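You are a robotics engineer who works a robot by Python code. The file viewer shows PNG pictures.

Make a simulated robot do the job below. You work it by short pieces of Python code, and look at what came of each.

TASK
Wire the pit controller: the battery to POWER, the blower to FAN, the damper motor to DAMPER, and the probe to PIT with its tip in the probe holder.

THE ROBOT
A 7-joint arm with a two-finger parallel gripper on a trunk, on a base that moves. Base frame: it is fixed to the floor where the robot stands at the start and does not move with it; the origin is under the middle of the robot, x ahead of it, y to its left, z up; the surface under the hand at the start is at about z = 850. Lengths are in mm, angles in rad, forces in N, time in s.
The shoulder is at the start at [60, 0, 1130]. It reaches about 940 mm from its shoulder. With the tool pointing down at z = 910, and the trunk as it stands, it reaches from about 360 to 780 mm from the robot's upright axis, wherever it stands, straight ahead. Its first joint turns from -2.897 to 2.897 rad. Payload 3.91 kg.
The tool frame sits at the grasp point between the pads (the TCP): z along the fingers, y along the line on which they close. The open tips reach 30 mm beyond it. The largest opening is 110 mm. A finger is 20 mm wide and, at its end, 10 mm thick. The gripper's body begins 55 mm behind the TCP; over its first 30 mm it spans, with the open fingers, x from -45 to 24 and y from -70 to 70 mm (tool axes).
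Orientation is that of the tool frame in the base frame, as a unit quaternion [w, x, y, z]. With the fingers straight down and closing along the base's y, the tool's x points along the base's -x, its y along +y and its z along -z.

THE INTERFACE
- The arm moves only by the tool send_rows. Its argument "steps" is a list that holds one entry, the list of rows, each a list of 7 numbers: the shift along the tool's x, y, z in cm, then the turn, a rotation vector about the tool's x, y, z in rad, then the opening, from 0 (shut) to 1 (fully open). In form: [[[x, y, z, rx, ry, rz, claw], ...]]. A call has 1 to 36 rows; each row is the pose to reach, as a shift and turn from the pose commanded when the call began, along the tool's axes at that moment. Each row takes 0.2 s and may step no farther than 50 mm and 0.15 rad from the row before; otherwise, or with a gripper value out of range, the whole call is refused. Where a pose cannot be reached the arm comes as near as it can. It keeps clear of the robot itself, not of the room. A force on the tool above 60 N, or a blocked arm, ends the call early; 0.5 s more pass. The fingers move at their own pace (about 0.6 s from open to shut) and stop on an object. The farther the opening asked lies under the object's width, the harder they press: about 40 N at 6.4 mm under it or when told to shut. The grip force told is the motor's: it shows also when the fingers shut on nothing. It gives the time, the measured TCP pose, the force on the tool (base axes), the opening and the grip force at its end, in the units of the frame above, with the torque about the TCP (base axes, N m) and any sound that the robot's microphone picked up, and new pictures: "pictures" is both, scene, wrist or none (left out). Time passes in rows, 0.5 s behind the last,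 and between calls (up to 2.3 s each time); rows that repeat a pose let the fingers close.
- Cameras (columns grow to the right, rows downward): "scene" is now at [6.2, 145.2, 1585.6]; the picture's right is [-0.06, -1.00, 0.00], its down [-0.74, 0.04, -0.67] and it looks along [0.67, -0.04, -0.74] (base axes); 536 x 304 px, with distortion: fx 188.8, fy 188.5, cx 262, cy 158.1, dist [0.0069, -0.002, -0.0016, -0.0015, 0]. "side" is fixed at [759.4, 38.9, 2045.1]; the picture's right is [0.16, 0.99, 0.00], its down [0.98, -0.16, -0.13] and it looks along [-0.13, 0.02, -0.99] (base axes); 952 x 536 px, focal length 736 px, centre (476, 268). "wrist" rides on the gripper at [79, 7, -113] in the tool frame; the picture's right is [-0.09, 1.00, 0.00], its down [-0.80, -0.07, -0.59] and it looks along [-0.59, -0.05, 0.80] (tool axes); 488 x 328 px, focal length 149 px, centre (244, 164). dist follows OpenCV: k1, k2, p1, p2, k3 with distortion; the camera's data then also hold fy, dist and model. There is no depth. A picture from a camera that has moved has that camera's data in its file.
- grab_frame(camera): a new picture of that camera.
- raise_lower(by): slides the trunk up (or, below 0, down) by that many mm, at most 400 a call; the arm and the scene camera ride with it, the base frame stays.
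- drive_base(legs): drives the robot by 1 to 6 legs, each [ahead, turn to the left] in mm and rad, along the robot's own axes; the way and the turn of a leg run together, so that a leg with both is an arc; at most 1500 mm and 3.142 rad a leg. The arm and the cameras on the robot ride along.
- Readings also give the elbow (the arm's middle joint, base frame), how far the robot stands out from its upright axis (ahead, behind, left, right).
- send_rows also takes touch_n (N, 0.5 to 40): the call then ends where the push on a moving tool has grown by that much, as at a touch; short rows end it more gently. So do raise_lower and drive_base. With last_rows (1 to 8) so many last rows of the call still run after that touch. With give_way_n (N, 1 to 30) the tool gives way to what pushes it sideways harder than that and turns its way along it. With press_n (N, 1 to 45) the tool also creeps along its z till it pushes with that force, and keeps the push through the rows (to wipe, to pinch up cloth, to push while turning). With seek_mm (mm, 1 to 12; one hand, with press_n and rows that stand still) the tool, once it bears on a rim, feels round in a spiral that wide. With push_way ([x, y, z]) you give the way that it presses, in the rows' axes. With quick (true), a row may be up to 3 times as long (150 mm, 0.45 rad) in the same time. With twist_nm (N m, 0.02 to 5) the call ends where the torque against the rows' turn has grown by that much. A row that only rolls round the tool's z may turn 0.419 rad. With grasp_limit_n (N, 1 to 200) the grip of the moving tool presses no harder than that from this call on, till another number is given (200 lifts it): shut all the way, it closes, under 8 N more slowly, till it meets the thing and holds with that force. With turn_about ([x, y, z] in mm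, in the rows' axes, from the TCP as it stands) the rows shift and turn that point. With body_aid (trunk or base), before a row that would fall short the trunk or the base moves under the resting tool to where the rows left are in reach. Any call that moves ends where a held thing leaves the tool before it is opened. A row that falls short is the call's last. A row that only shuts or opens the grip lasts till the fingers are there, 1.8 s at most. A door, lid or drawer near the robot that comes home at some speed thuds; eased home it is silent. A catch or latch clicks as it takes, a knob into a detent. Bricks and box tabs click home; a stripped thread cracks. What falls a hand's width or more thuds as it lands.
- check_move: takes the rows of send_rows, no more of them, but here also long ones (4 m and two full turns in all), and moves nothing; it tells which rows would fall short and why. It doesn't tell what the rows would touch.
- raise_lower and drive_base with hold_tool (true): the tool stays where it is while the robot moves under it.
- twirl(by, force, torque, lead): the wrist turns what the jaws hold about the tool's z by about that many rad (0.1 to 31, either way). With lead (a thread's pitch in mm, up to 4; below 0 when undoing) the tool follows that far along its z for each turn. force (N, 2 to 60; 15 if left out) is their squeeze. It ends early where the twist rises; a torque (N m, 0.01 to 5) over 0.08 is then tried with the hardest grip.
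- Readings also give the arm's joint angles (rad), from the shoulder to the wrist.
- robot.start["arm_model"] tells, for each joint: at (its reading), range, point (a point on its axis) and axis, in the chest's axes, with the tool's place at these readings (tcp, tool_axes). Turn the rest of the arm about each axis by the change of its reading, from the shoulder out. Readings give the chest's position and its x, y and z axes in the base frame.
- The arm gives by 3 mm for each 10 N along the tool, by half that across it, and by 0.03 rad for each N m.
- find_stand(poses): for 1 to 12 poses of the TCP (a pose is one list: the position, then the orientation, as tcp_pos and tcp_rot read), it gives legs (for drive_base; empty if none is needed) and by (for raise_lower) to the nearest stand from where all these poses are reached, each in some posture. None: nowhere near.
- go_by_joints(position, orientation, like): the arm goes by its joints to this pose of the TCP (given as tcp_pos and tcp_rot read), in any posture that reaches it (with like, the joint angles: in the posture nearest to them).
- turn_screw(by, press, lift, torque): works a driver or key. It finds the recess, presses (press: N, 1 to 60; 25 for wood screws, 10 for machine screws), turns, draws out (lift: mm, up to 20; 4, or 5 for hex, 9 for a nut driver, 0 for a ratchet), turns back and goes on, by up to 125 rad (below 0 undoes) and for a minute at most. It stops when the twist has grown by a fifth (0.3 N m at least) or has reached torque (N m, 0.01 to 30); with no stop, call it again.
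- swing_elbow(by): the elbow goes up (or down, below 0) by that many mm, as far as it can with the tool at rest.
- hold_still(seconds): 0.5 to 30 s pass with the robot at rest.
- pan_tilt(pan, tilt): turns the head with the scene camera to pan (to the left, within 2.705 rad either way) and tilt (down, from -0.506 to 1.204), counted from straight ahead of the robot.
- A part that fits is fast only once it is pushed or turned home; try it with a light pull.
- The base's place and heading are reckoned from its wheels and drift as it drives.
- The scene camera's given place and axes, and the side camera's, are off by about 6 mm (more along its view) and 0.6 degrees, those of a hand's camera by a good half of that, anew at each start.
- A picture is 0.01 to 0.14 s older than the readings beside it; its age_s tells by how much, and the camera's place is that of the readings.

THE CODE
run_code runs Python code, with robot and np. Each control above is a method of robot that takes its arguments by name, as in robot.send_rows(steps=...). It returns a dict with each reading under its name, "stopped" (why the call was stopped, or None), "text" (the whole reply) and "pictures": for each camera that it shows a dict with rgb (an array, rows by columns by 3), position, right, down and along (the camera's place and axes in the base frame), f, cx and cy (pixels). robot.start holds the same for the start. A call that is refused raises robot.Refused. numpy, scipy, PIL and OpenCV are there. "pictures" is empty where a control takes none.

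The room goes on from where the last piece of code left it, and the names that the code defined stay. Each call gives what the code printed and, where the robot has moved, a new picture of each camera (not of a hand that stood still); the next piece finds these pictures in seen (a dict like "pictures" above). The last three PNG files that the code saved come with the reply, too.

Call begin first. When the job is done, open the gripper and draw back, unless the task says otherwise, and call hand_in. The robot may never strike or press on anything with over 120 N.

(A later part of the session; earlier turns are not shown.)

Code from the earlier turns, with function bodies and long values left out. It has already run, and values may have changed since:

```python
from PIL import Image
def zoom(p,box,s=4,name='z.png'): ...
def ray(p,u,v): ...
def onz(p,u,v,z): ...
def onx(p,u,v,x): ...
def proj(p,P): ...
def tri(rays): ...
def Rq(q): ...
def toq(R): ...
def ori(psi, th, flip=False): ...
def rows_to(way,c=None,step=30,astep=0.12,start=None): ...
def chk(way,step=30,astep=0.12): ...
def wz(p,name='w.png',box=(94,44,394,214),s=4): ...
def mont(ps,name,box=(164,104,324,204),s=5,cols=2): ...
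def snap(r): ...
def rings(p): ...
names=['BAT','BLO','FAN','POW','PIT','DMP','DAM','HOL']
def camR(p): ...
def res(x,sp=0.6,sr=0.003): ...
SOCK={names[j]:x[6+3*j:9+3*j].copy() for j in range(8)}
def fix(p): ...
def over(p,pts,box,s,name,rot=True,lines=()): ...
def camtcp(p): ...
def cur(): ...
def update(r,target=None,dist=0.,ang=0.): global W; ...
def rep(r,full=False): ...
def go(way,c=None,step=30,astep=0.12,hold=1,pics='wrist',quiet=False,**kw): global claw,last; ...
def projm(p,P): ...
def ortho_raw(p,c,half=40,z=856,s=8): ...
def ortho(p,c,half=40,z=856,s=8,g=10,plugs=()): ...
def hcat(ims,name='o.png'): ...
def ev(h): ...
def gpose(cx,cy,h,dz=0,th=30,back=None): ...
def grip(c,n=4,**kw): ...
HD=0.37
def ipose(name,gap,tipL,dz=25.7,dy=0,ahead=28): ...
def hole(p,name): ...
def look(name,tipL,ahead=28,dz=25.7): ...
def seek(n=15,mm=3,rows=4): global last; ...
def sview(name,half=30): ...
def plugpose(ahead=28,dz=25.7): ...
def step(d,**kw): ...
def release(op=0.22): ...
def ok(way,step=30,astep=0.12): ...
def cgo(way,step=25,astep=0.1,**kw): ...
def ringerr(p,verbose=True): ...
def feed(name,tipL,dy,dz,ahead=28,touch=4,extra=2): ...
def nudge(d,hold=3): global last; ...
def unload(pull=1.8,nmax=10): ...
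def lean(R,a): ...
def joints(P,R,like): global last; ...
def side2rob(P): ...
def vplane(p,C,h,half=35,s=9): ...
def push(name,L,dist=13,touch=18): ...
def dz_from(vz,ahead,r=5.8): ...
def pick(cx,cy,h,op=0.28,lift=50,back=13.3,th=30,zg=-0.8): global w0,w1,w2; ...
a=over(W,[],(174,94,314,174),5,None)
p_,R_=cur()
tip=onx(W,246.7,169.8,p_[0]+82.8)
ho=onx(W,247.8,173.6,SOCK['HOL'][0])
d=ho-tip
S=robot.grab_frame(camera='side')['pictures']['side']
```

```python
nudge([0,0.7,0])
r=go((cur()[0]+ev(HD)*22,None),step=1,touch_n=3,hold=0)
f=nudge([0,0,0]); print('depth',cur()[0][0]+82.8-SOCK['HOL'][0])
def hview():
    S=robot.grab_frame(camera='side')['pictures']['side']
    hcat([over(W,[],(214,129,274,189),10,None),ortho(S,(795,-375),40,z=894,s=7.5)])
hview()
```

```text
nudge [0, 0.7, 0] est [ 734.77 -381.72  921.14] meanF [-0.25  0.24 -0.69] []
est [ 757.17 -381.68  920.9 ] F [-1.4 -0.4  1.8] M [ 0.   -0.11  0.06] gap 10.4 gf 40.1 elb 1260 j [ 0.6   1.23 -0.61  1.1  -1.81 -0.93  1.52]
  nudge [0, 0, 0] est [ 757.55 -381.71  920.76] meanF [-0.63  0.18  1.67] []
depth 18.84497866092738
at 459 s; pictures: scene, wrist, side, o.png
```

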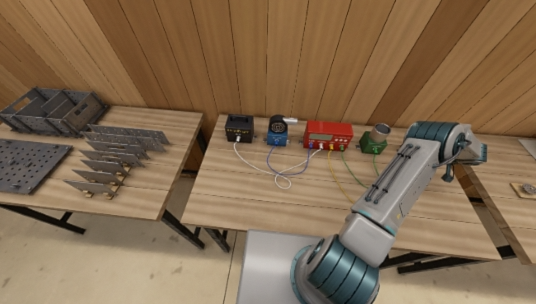

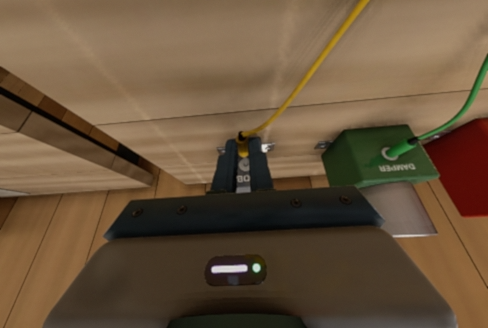

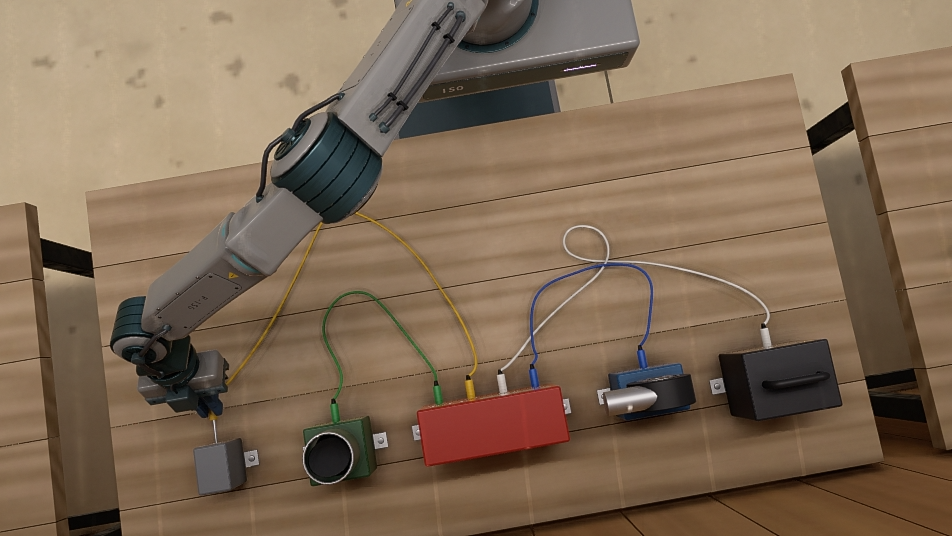

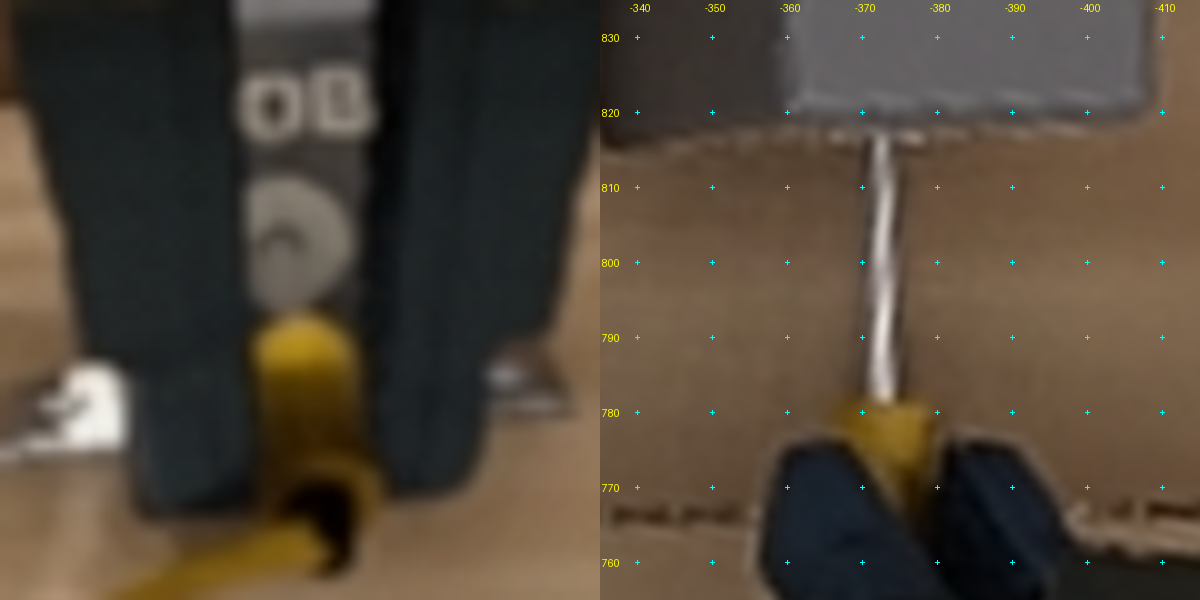

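```python
r=go((cur()[0]+ev(HD)*36+[0,0,0.4],None),step=1.2,touch_n=6,hold=0)
f=nudge([0,0,0]); print('depth',cur()[0][0]+82.8-SOCK['HOL'][0])
hview()
```

```text
est [ 768.02 -381.17  921.49] F [-1.1 -1.   0.3] M [-0.02 -0.02 -0.05] gap 10.4 gf 39.9 elb 1254 j [ 0.59  1.25 -0.62  1.06 -1.82 -0.94  1.57]
   > stopped in row 14: the force on the tool changed by as much as was asked; the commanded pose now lies on the row's line, as far along as the tool got
  nudge [0, 0, 0] est [ 768.01 -381.19  921.47] meanF [-0.2  -0.63 -0.26] []
depth 29.30560590074242
at 463 s; pictures: scene, wrist, side, o.png
```

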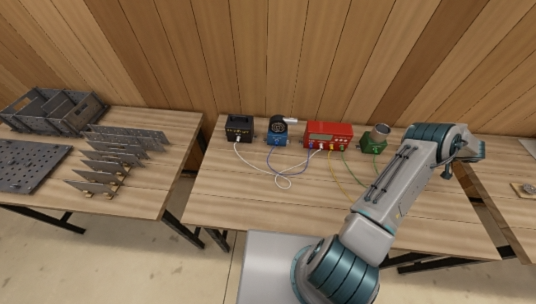

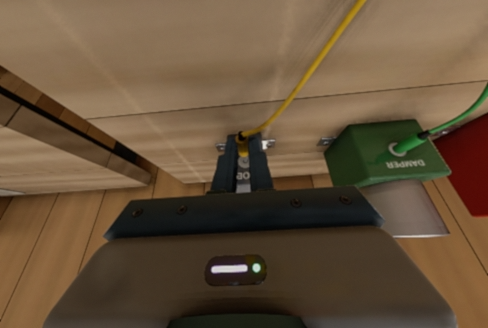

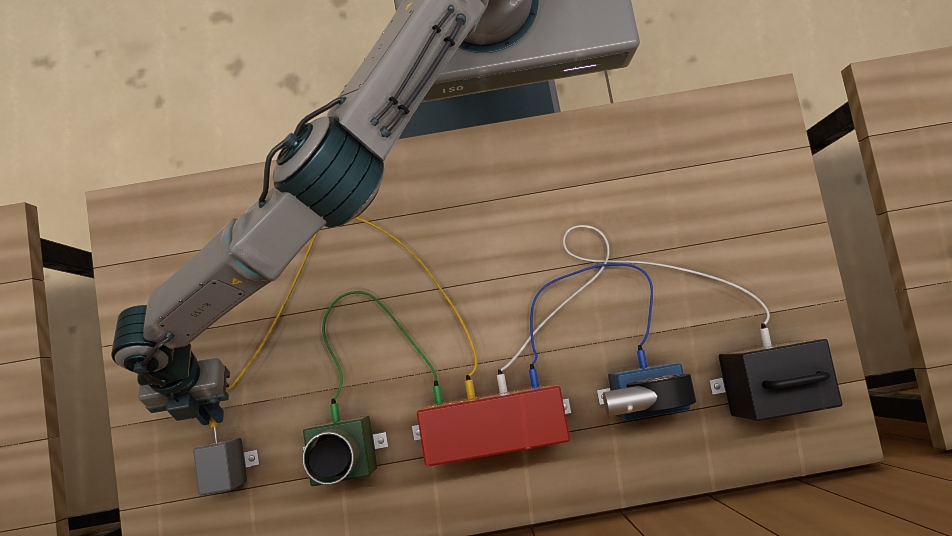

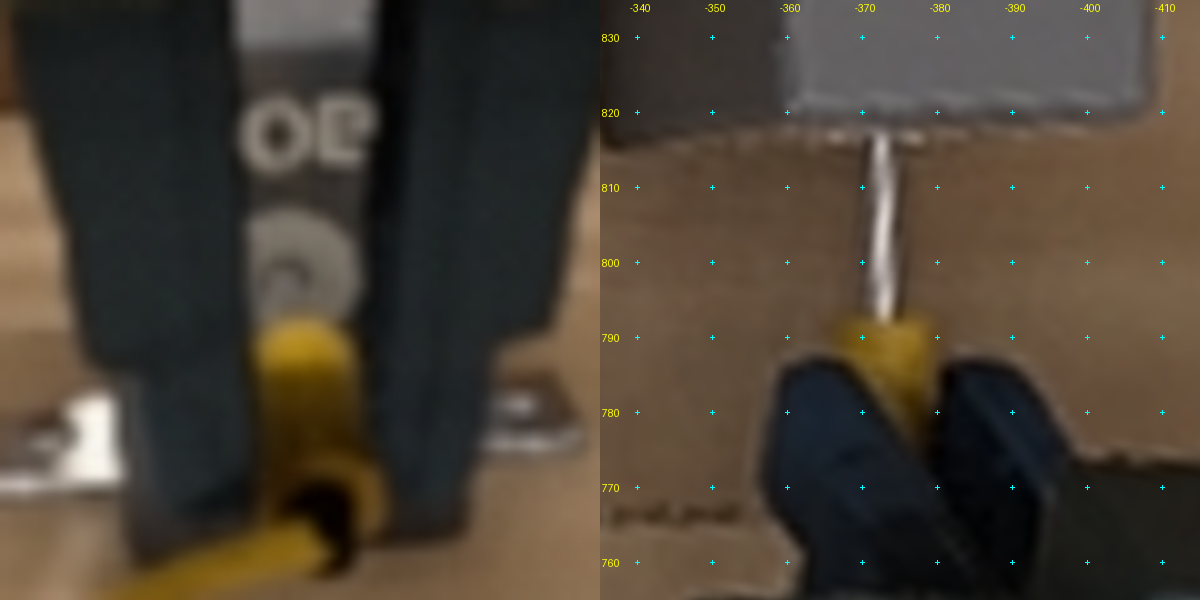

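```python
r=go((cur()[0]+ev(HD)*12,None),step=0.8,touch_n=15,hold=0); print(r['tcp_pos'])
f=nudge([0,0,0]); print('depth',cur()[0][0]+82.8-SOCK['HOL'][0])
hview()
```

```text
est [ 778.43 -381.11  921.44] F [-5.6 -0.6 -0.2] M [ 0.    0.2  -0.11] gap 10.4 gf 39.6 elb 1250 j [ 0.59  1.27 -0.63  1.01 -1.83 -0.95  1.61]
[776.2, -380.6, 921.8]
  nudge [0, 0, 0] est [ 777.14 -381.07  921.42] meanF [-5.89 -0.74 -0.41] []
depth 38.43611211832217
at 467 s; pictures: scene, wrist, side, o.png
```

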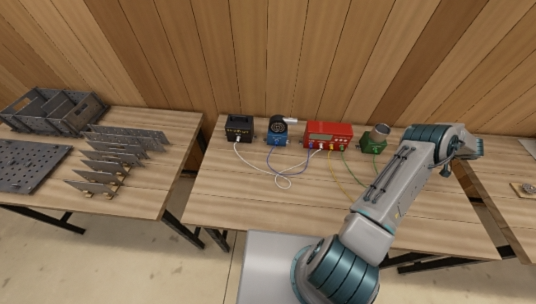

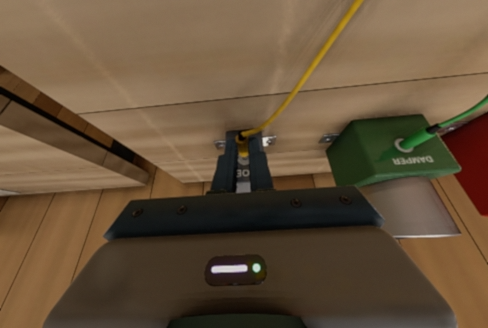

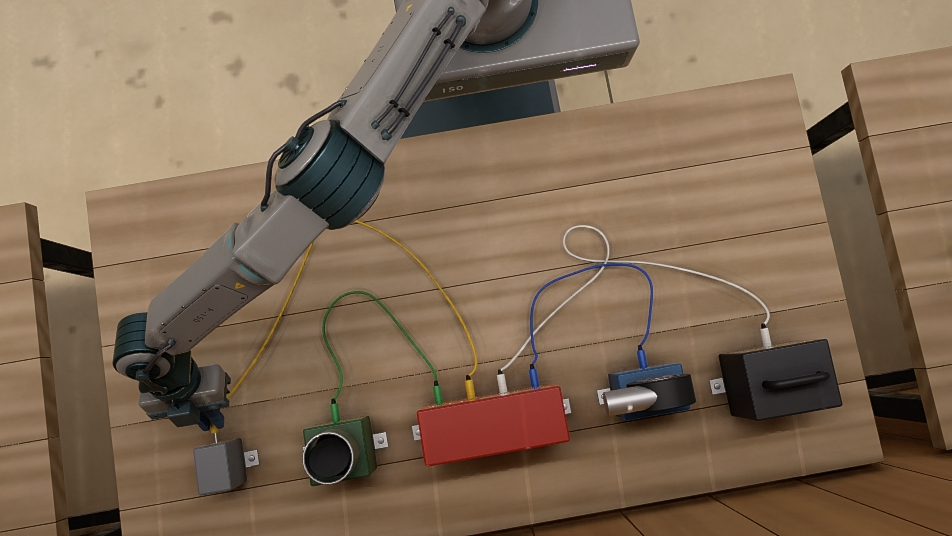

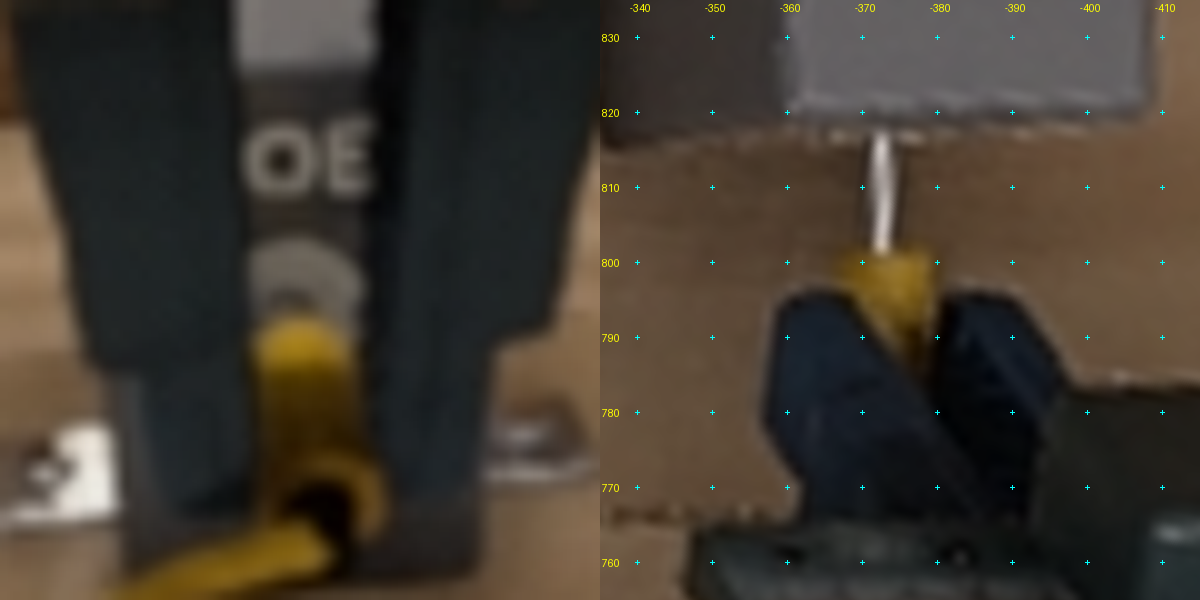

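```python
r=go((cur()[0]+ev(HD)*19,None),step=0.8,touch_n=10,hold=0); print(r['tcp_pos'])
f=nudge([0,0,0]); print('depth',cur()[0][0]+82.8-SOCK['HOL'][0])
hview()
```

```text
est [ 794.65 -381.14  921.88] F [-13.2   4.8   0.2] M [0.12 0.3  0.13] gap 10.4 gf 39.7 elb 1232 j [ 0.59  1.31 -0.65  0.91 -1.85 -0.97  1.68]
   > heard: snap
[792.8, -381.4, 922.3]
  nudge [0, 0, 0] est [ 793.32 -381.33  922.31] meanF [-13.35   4.33   0.28] []
depth 54.61504371514957
at 473 s; pictures: scene, wrist, side, o.png
```

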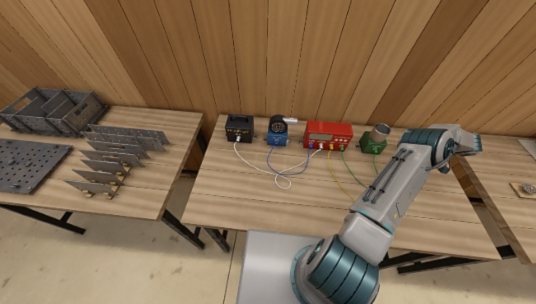

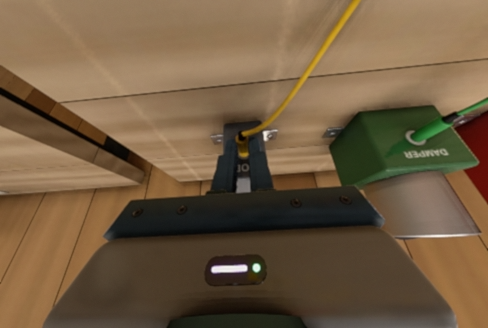

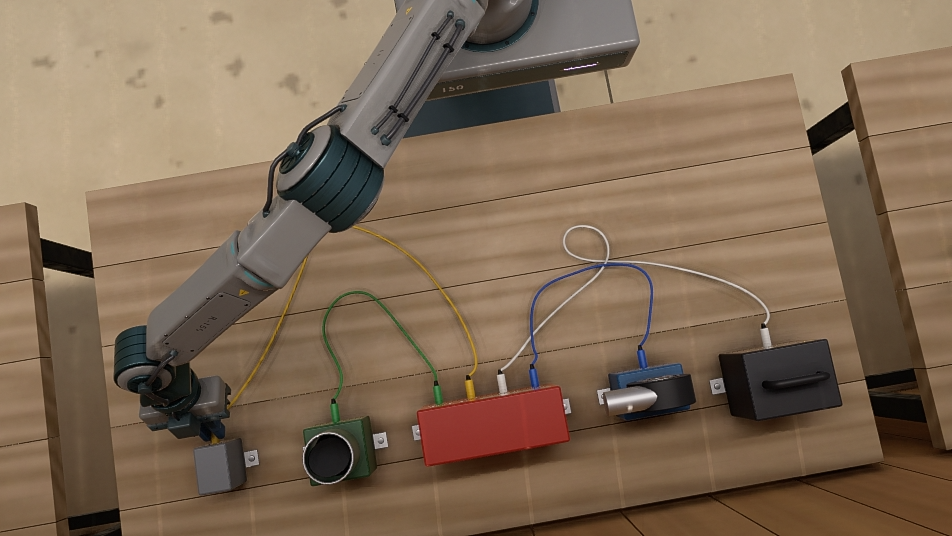

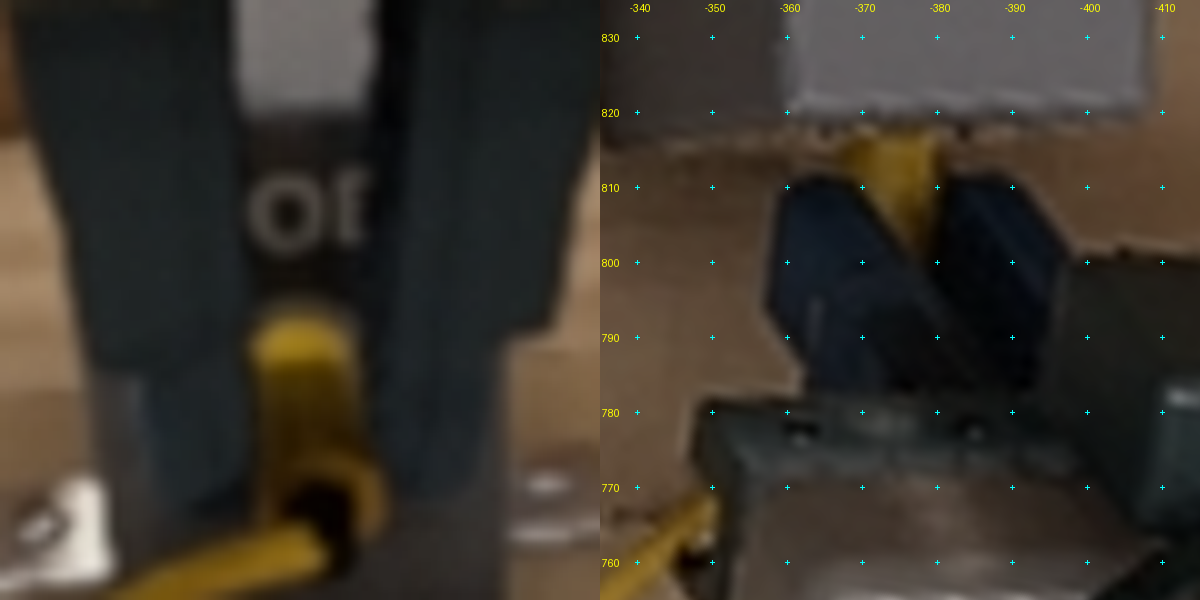

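```python
unload(); nudge([0.6,0,0]); release()
fin=[]
go((cur()[0]+[-10,0,10],None),c=1.0,hold=3); fin.append(W)
for y in (-195,40,285,480):
    cgo(((740,y,985),ori(0,30)),hold=2,quiet=True); fin.append(W)
mont(fin,'m.png',box=(174,94,314,184),s=4,cols=3)
cgo([((650,400,1100),ori(0,15)),((520,330,1250),ori(0,0))],hold=2)
S=robot.grab_frame(camera='side')['pictures']['side']
zoom(S,(180,300,860,500),2.3,'a.png')
```

```text
nudge [-3.0, 0, 0] est [ 792.66 -381.75  922.11] meanF [-6.91  1.47 -0.6 ] []
  nudge [-2.3, 0, 0] est [ 792.14 -380.85  922.26] meanF [-3.84 -1.   -0.98] []
  nudge [-1.5, 0, 0] est [ 792.58 -380.73  921.86] meanF [-0.97 -2.07 -2.39] []
  nudge [-0.8, 0, 0] est [ 792.21 -381.07  921.99] meanF [ 1.63 -3.25 -2.29] []
  nudge [-0.6, 0, 0] est [ 792.05 -381.04  921.83] meanF [ 2.86 -3.23 -1.34] []
  nudge [1.2, 0, 0] est [ 792.19 -380.49  921.94] meanF [ 0.19 -2.59 -1.74] []
  nudge [0.6, 0, 0] est [ 792.15 -380.47  921.97] meanF [ 0.42 -2.51 -1.37] []
est [ 792.14 -380.03  922.61] F [-0.5 -0.6 -0.2] M [ 0.   -0.02  0.  ] gap 24.6 gf 0.0 elb 1239 j [ 0.59  1.29 -0.64  0.95 -1.84 -0.95  1.66]
   > mean force: [0.06, -0.7, -0.44]
est [ 747.44 -380.21  977.26] F [-0.6 -0.1  0.5] M [0.04 0.01 0.  ] gap 24.6 gf 0.0 elb 1301 j [ 0.58  1.13 -0.67  1.16 -1.84 -0.99  1.55]
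   > mean force: [-0.15, -0.59, 0.12]
est [ 737.74 -380.06  987.04] F [ 0.5 -0.5  0.5] M [ 0.01 -0.02 -0.01] gap 110.1 gf 0.0 elb 1308 j [ 0.57  1.1  -0.67  1.19 -1.85 -1.    1.53]
   > mean force: [-0.18, -0.3, -0.4]
est [ 520.39  328.73 1248.91] F [-0.4  0.7  0.2] M [-0.01 -0.03  0.01] gap 110.1 gf 0.1 elb 1548 j [-0.45 -0.09  0.14  2.03  0.01  1.19  0.6 ]
   > mean force: [-0.37, -0.25, 0.73]
at 496 s; pictures: scene, wrist, side, m.png, a.png
```

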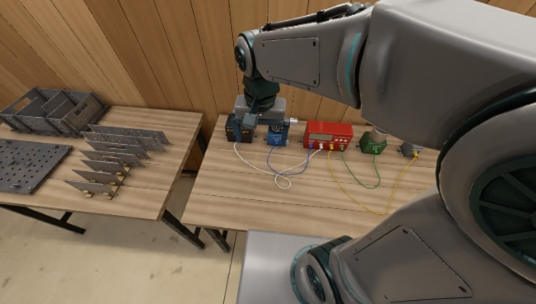

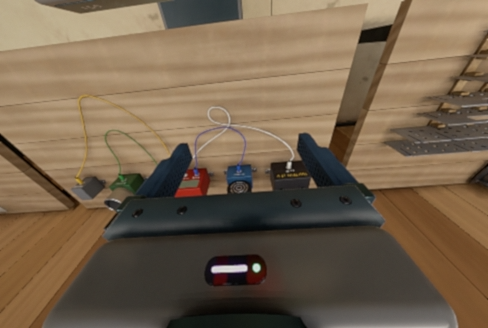

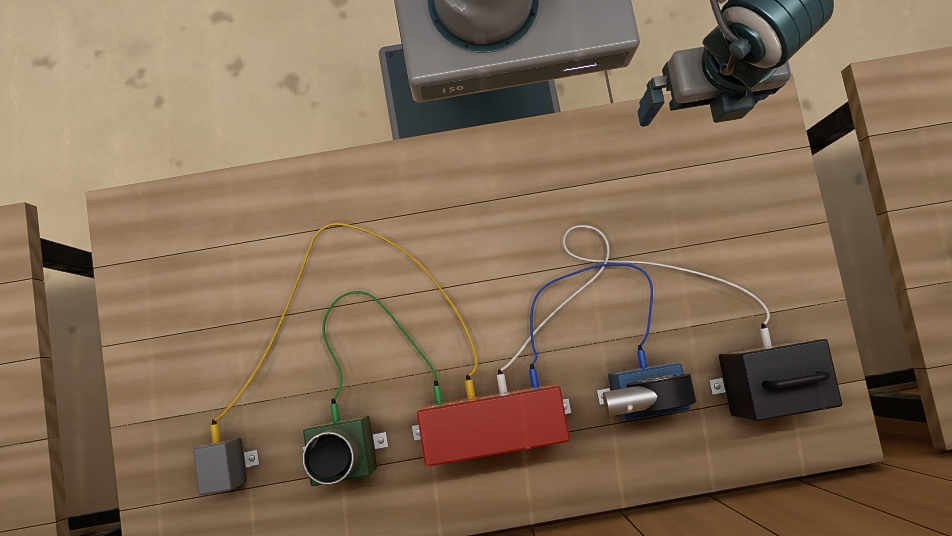

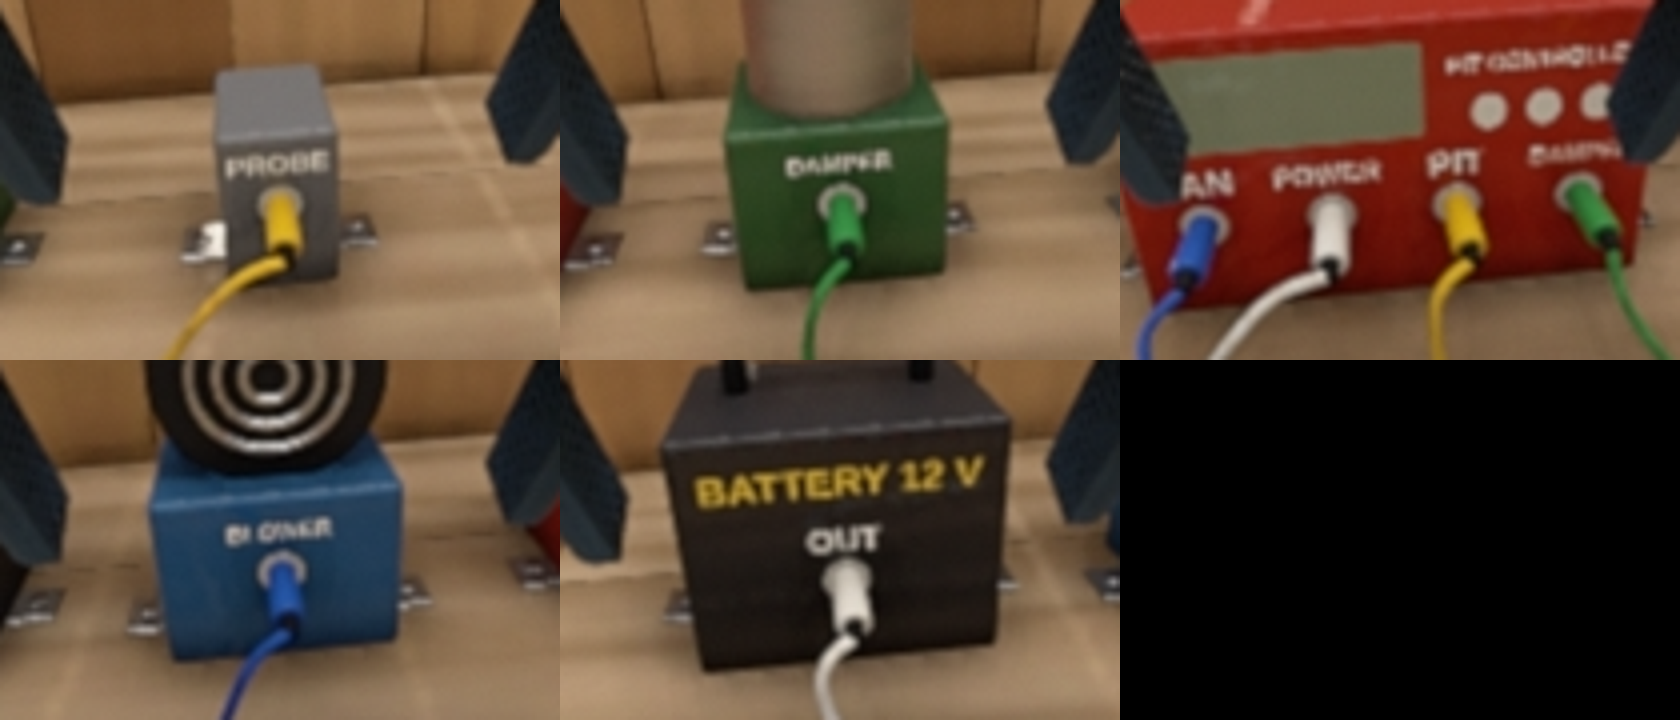

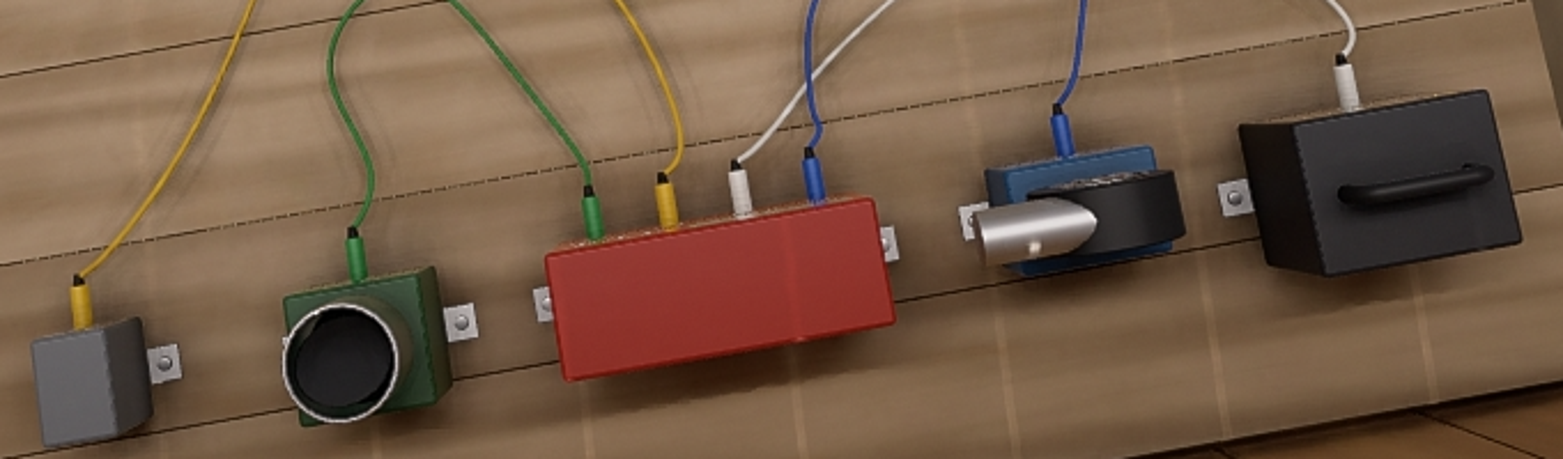

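```python
last=robot.hold_still(seconds=3)
S=robot.grab_frame(camera='side')['pictures']['side']
ims=[ortho(S,(SOCK[n_][0]-24,SOCK[n_][1]+9),28,z=894,s=7) for n_ in names]
M=Image.new('RGB',(392*4,392*2))
for i,im in enumerate(ims): M.paste(im,((i%4)*392,(i//4)*392))
M.save('f.png')
```

```text
at 499 s; pictures: scene, wrist, side, f.png
```

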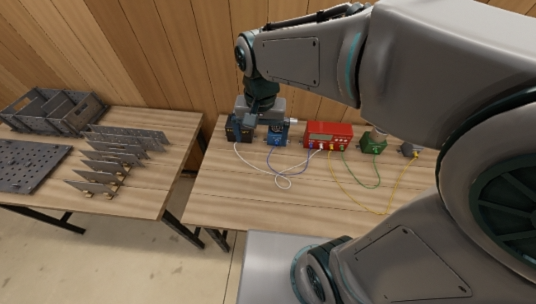

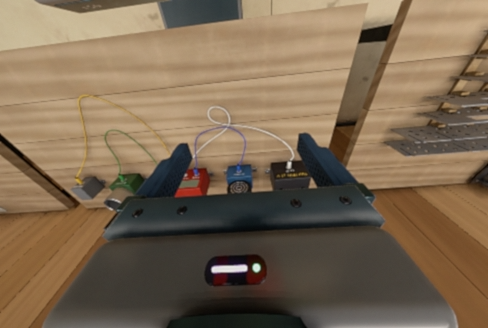

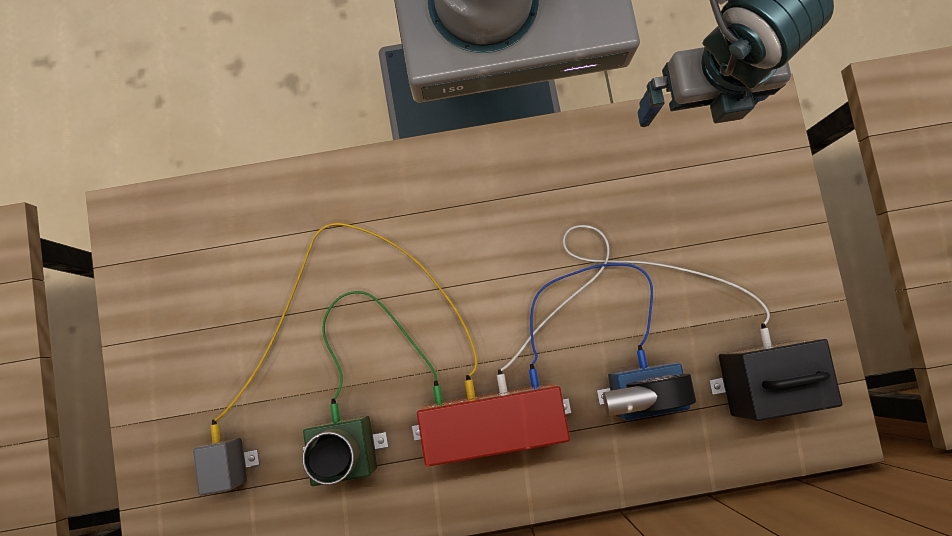

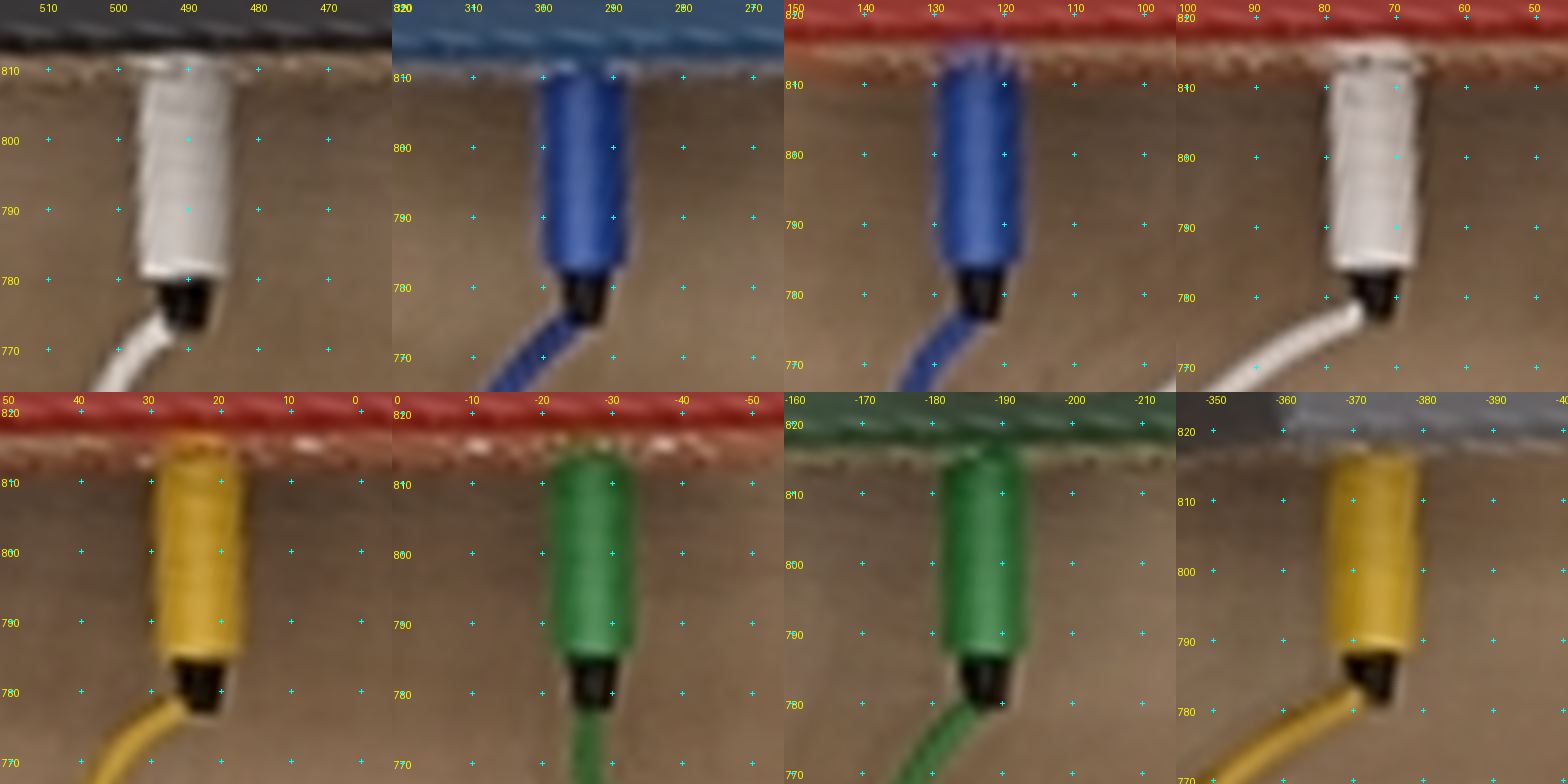

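Request:
hand_in()

```text
Handed in.
```

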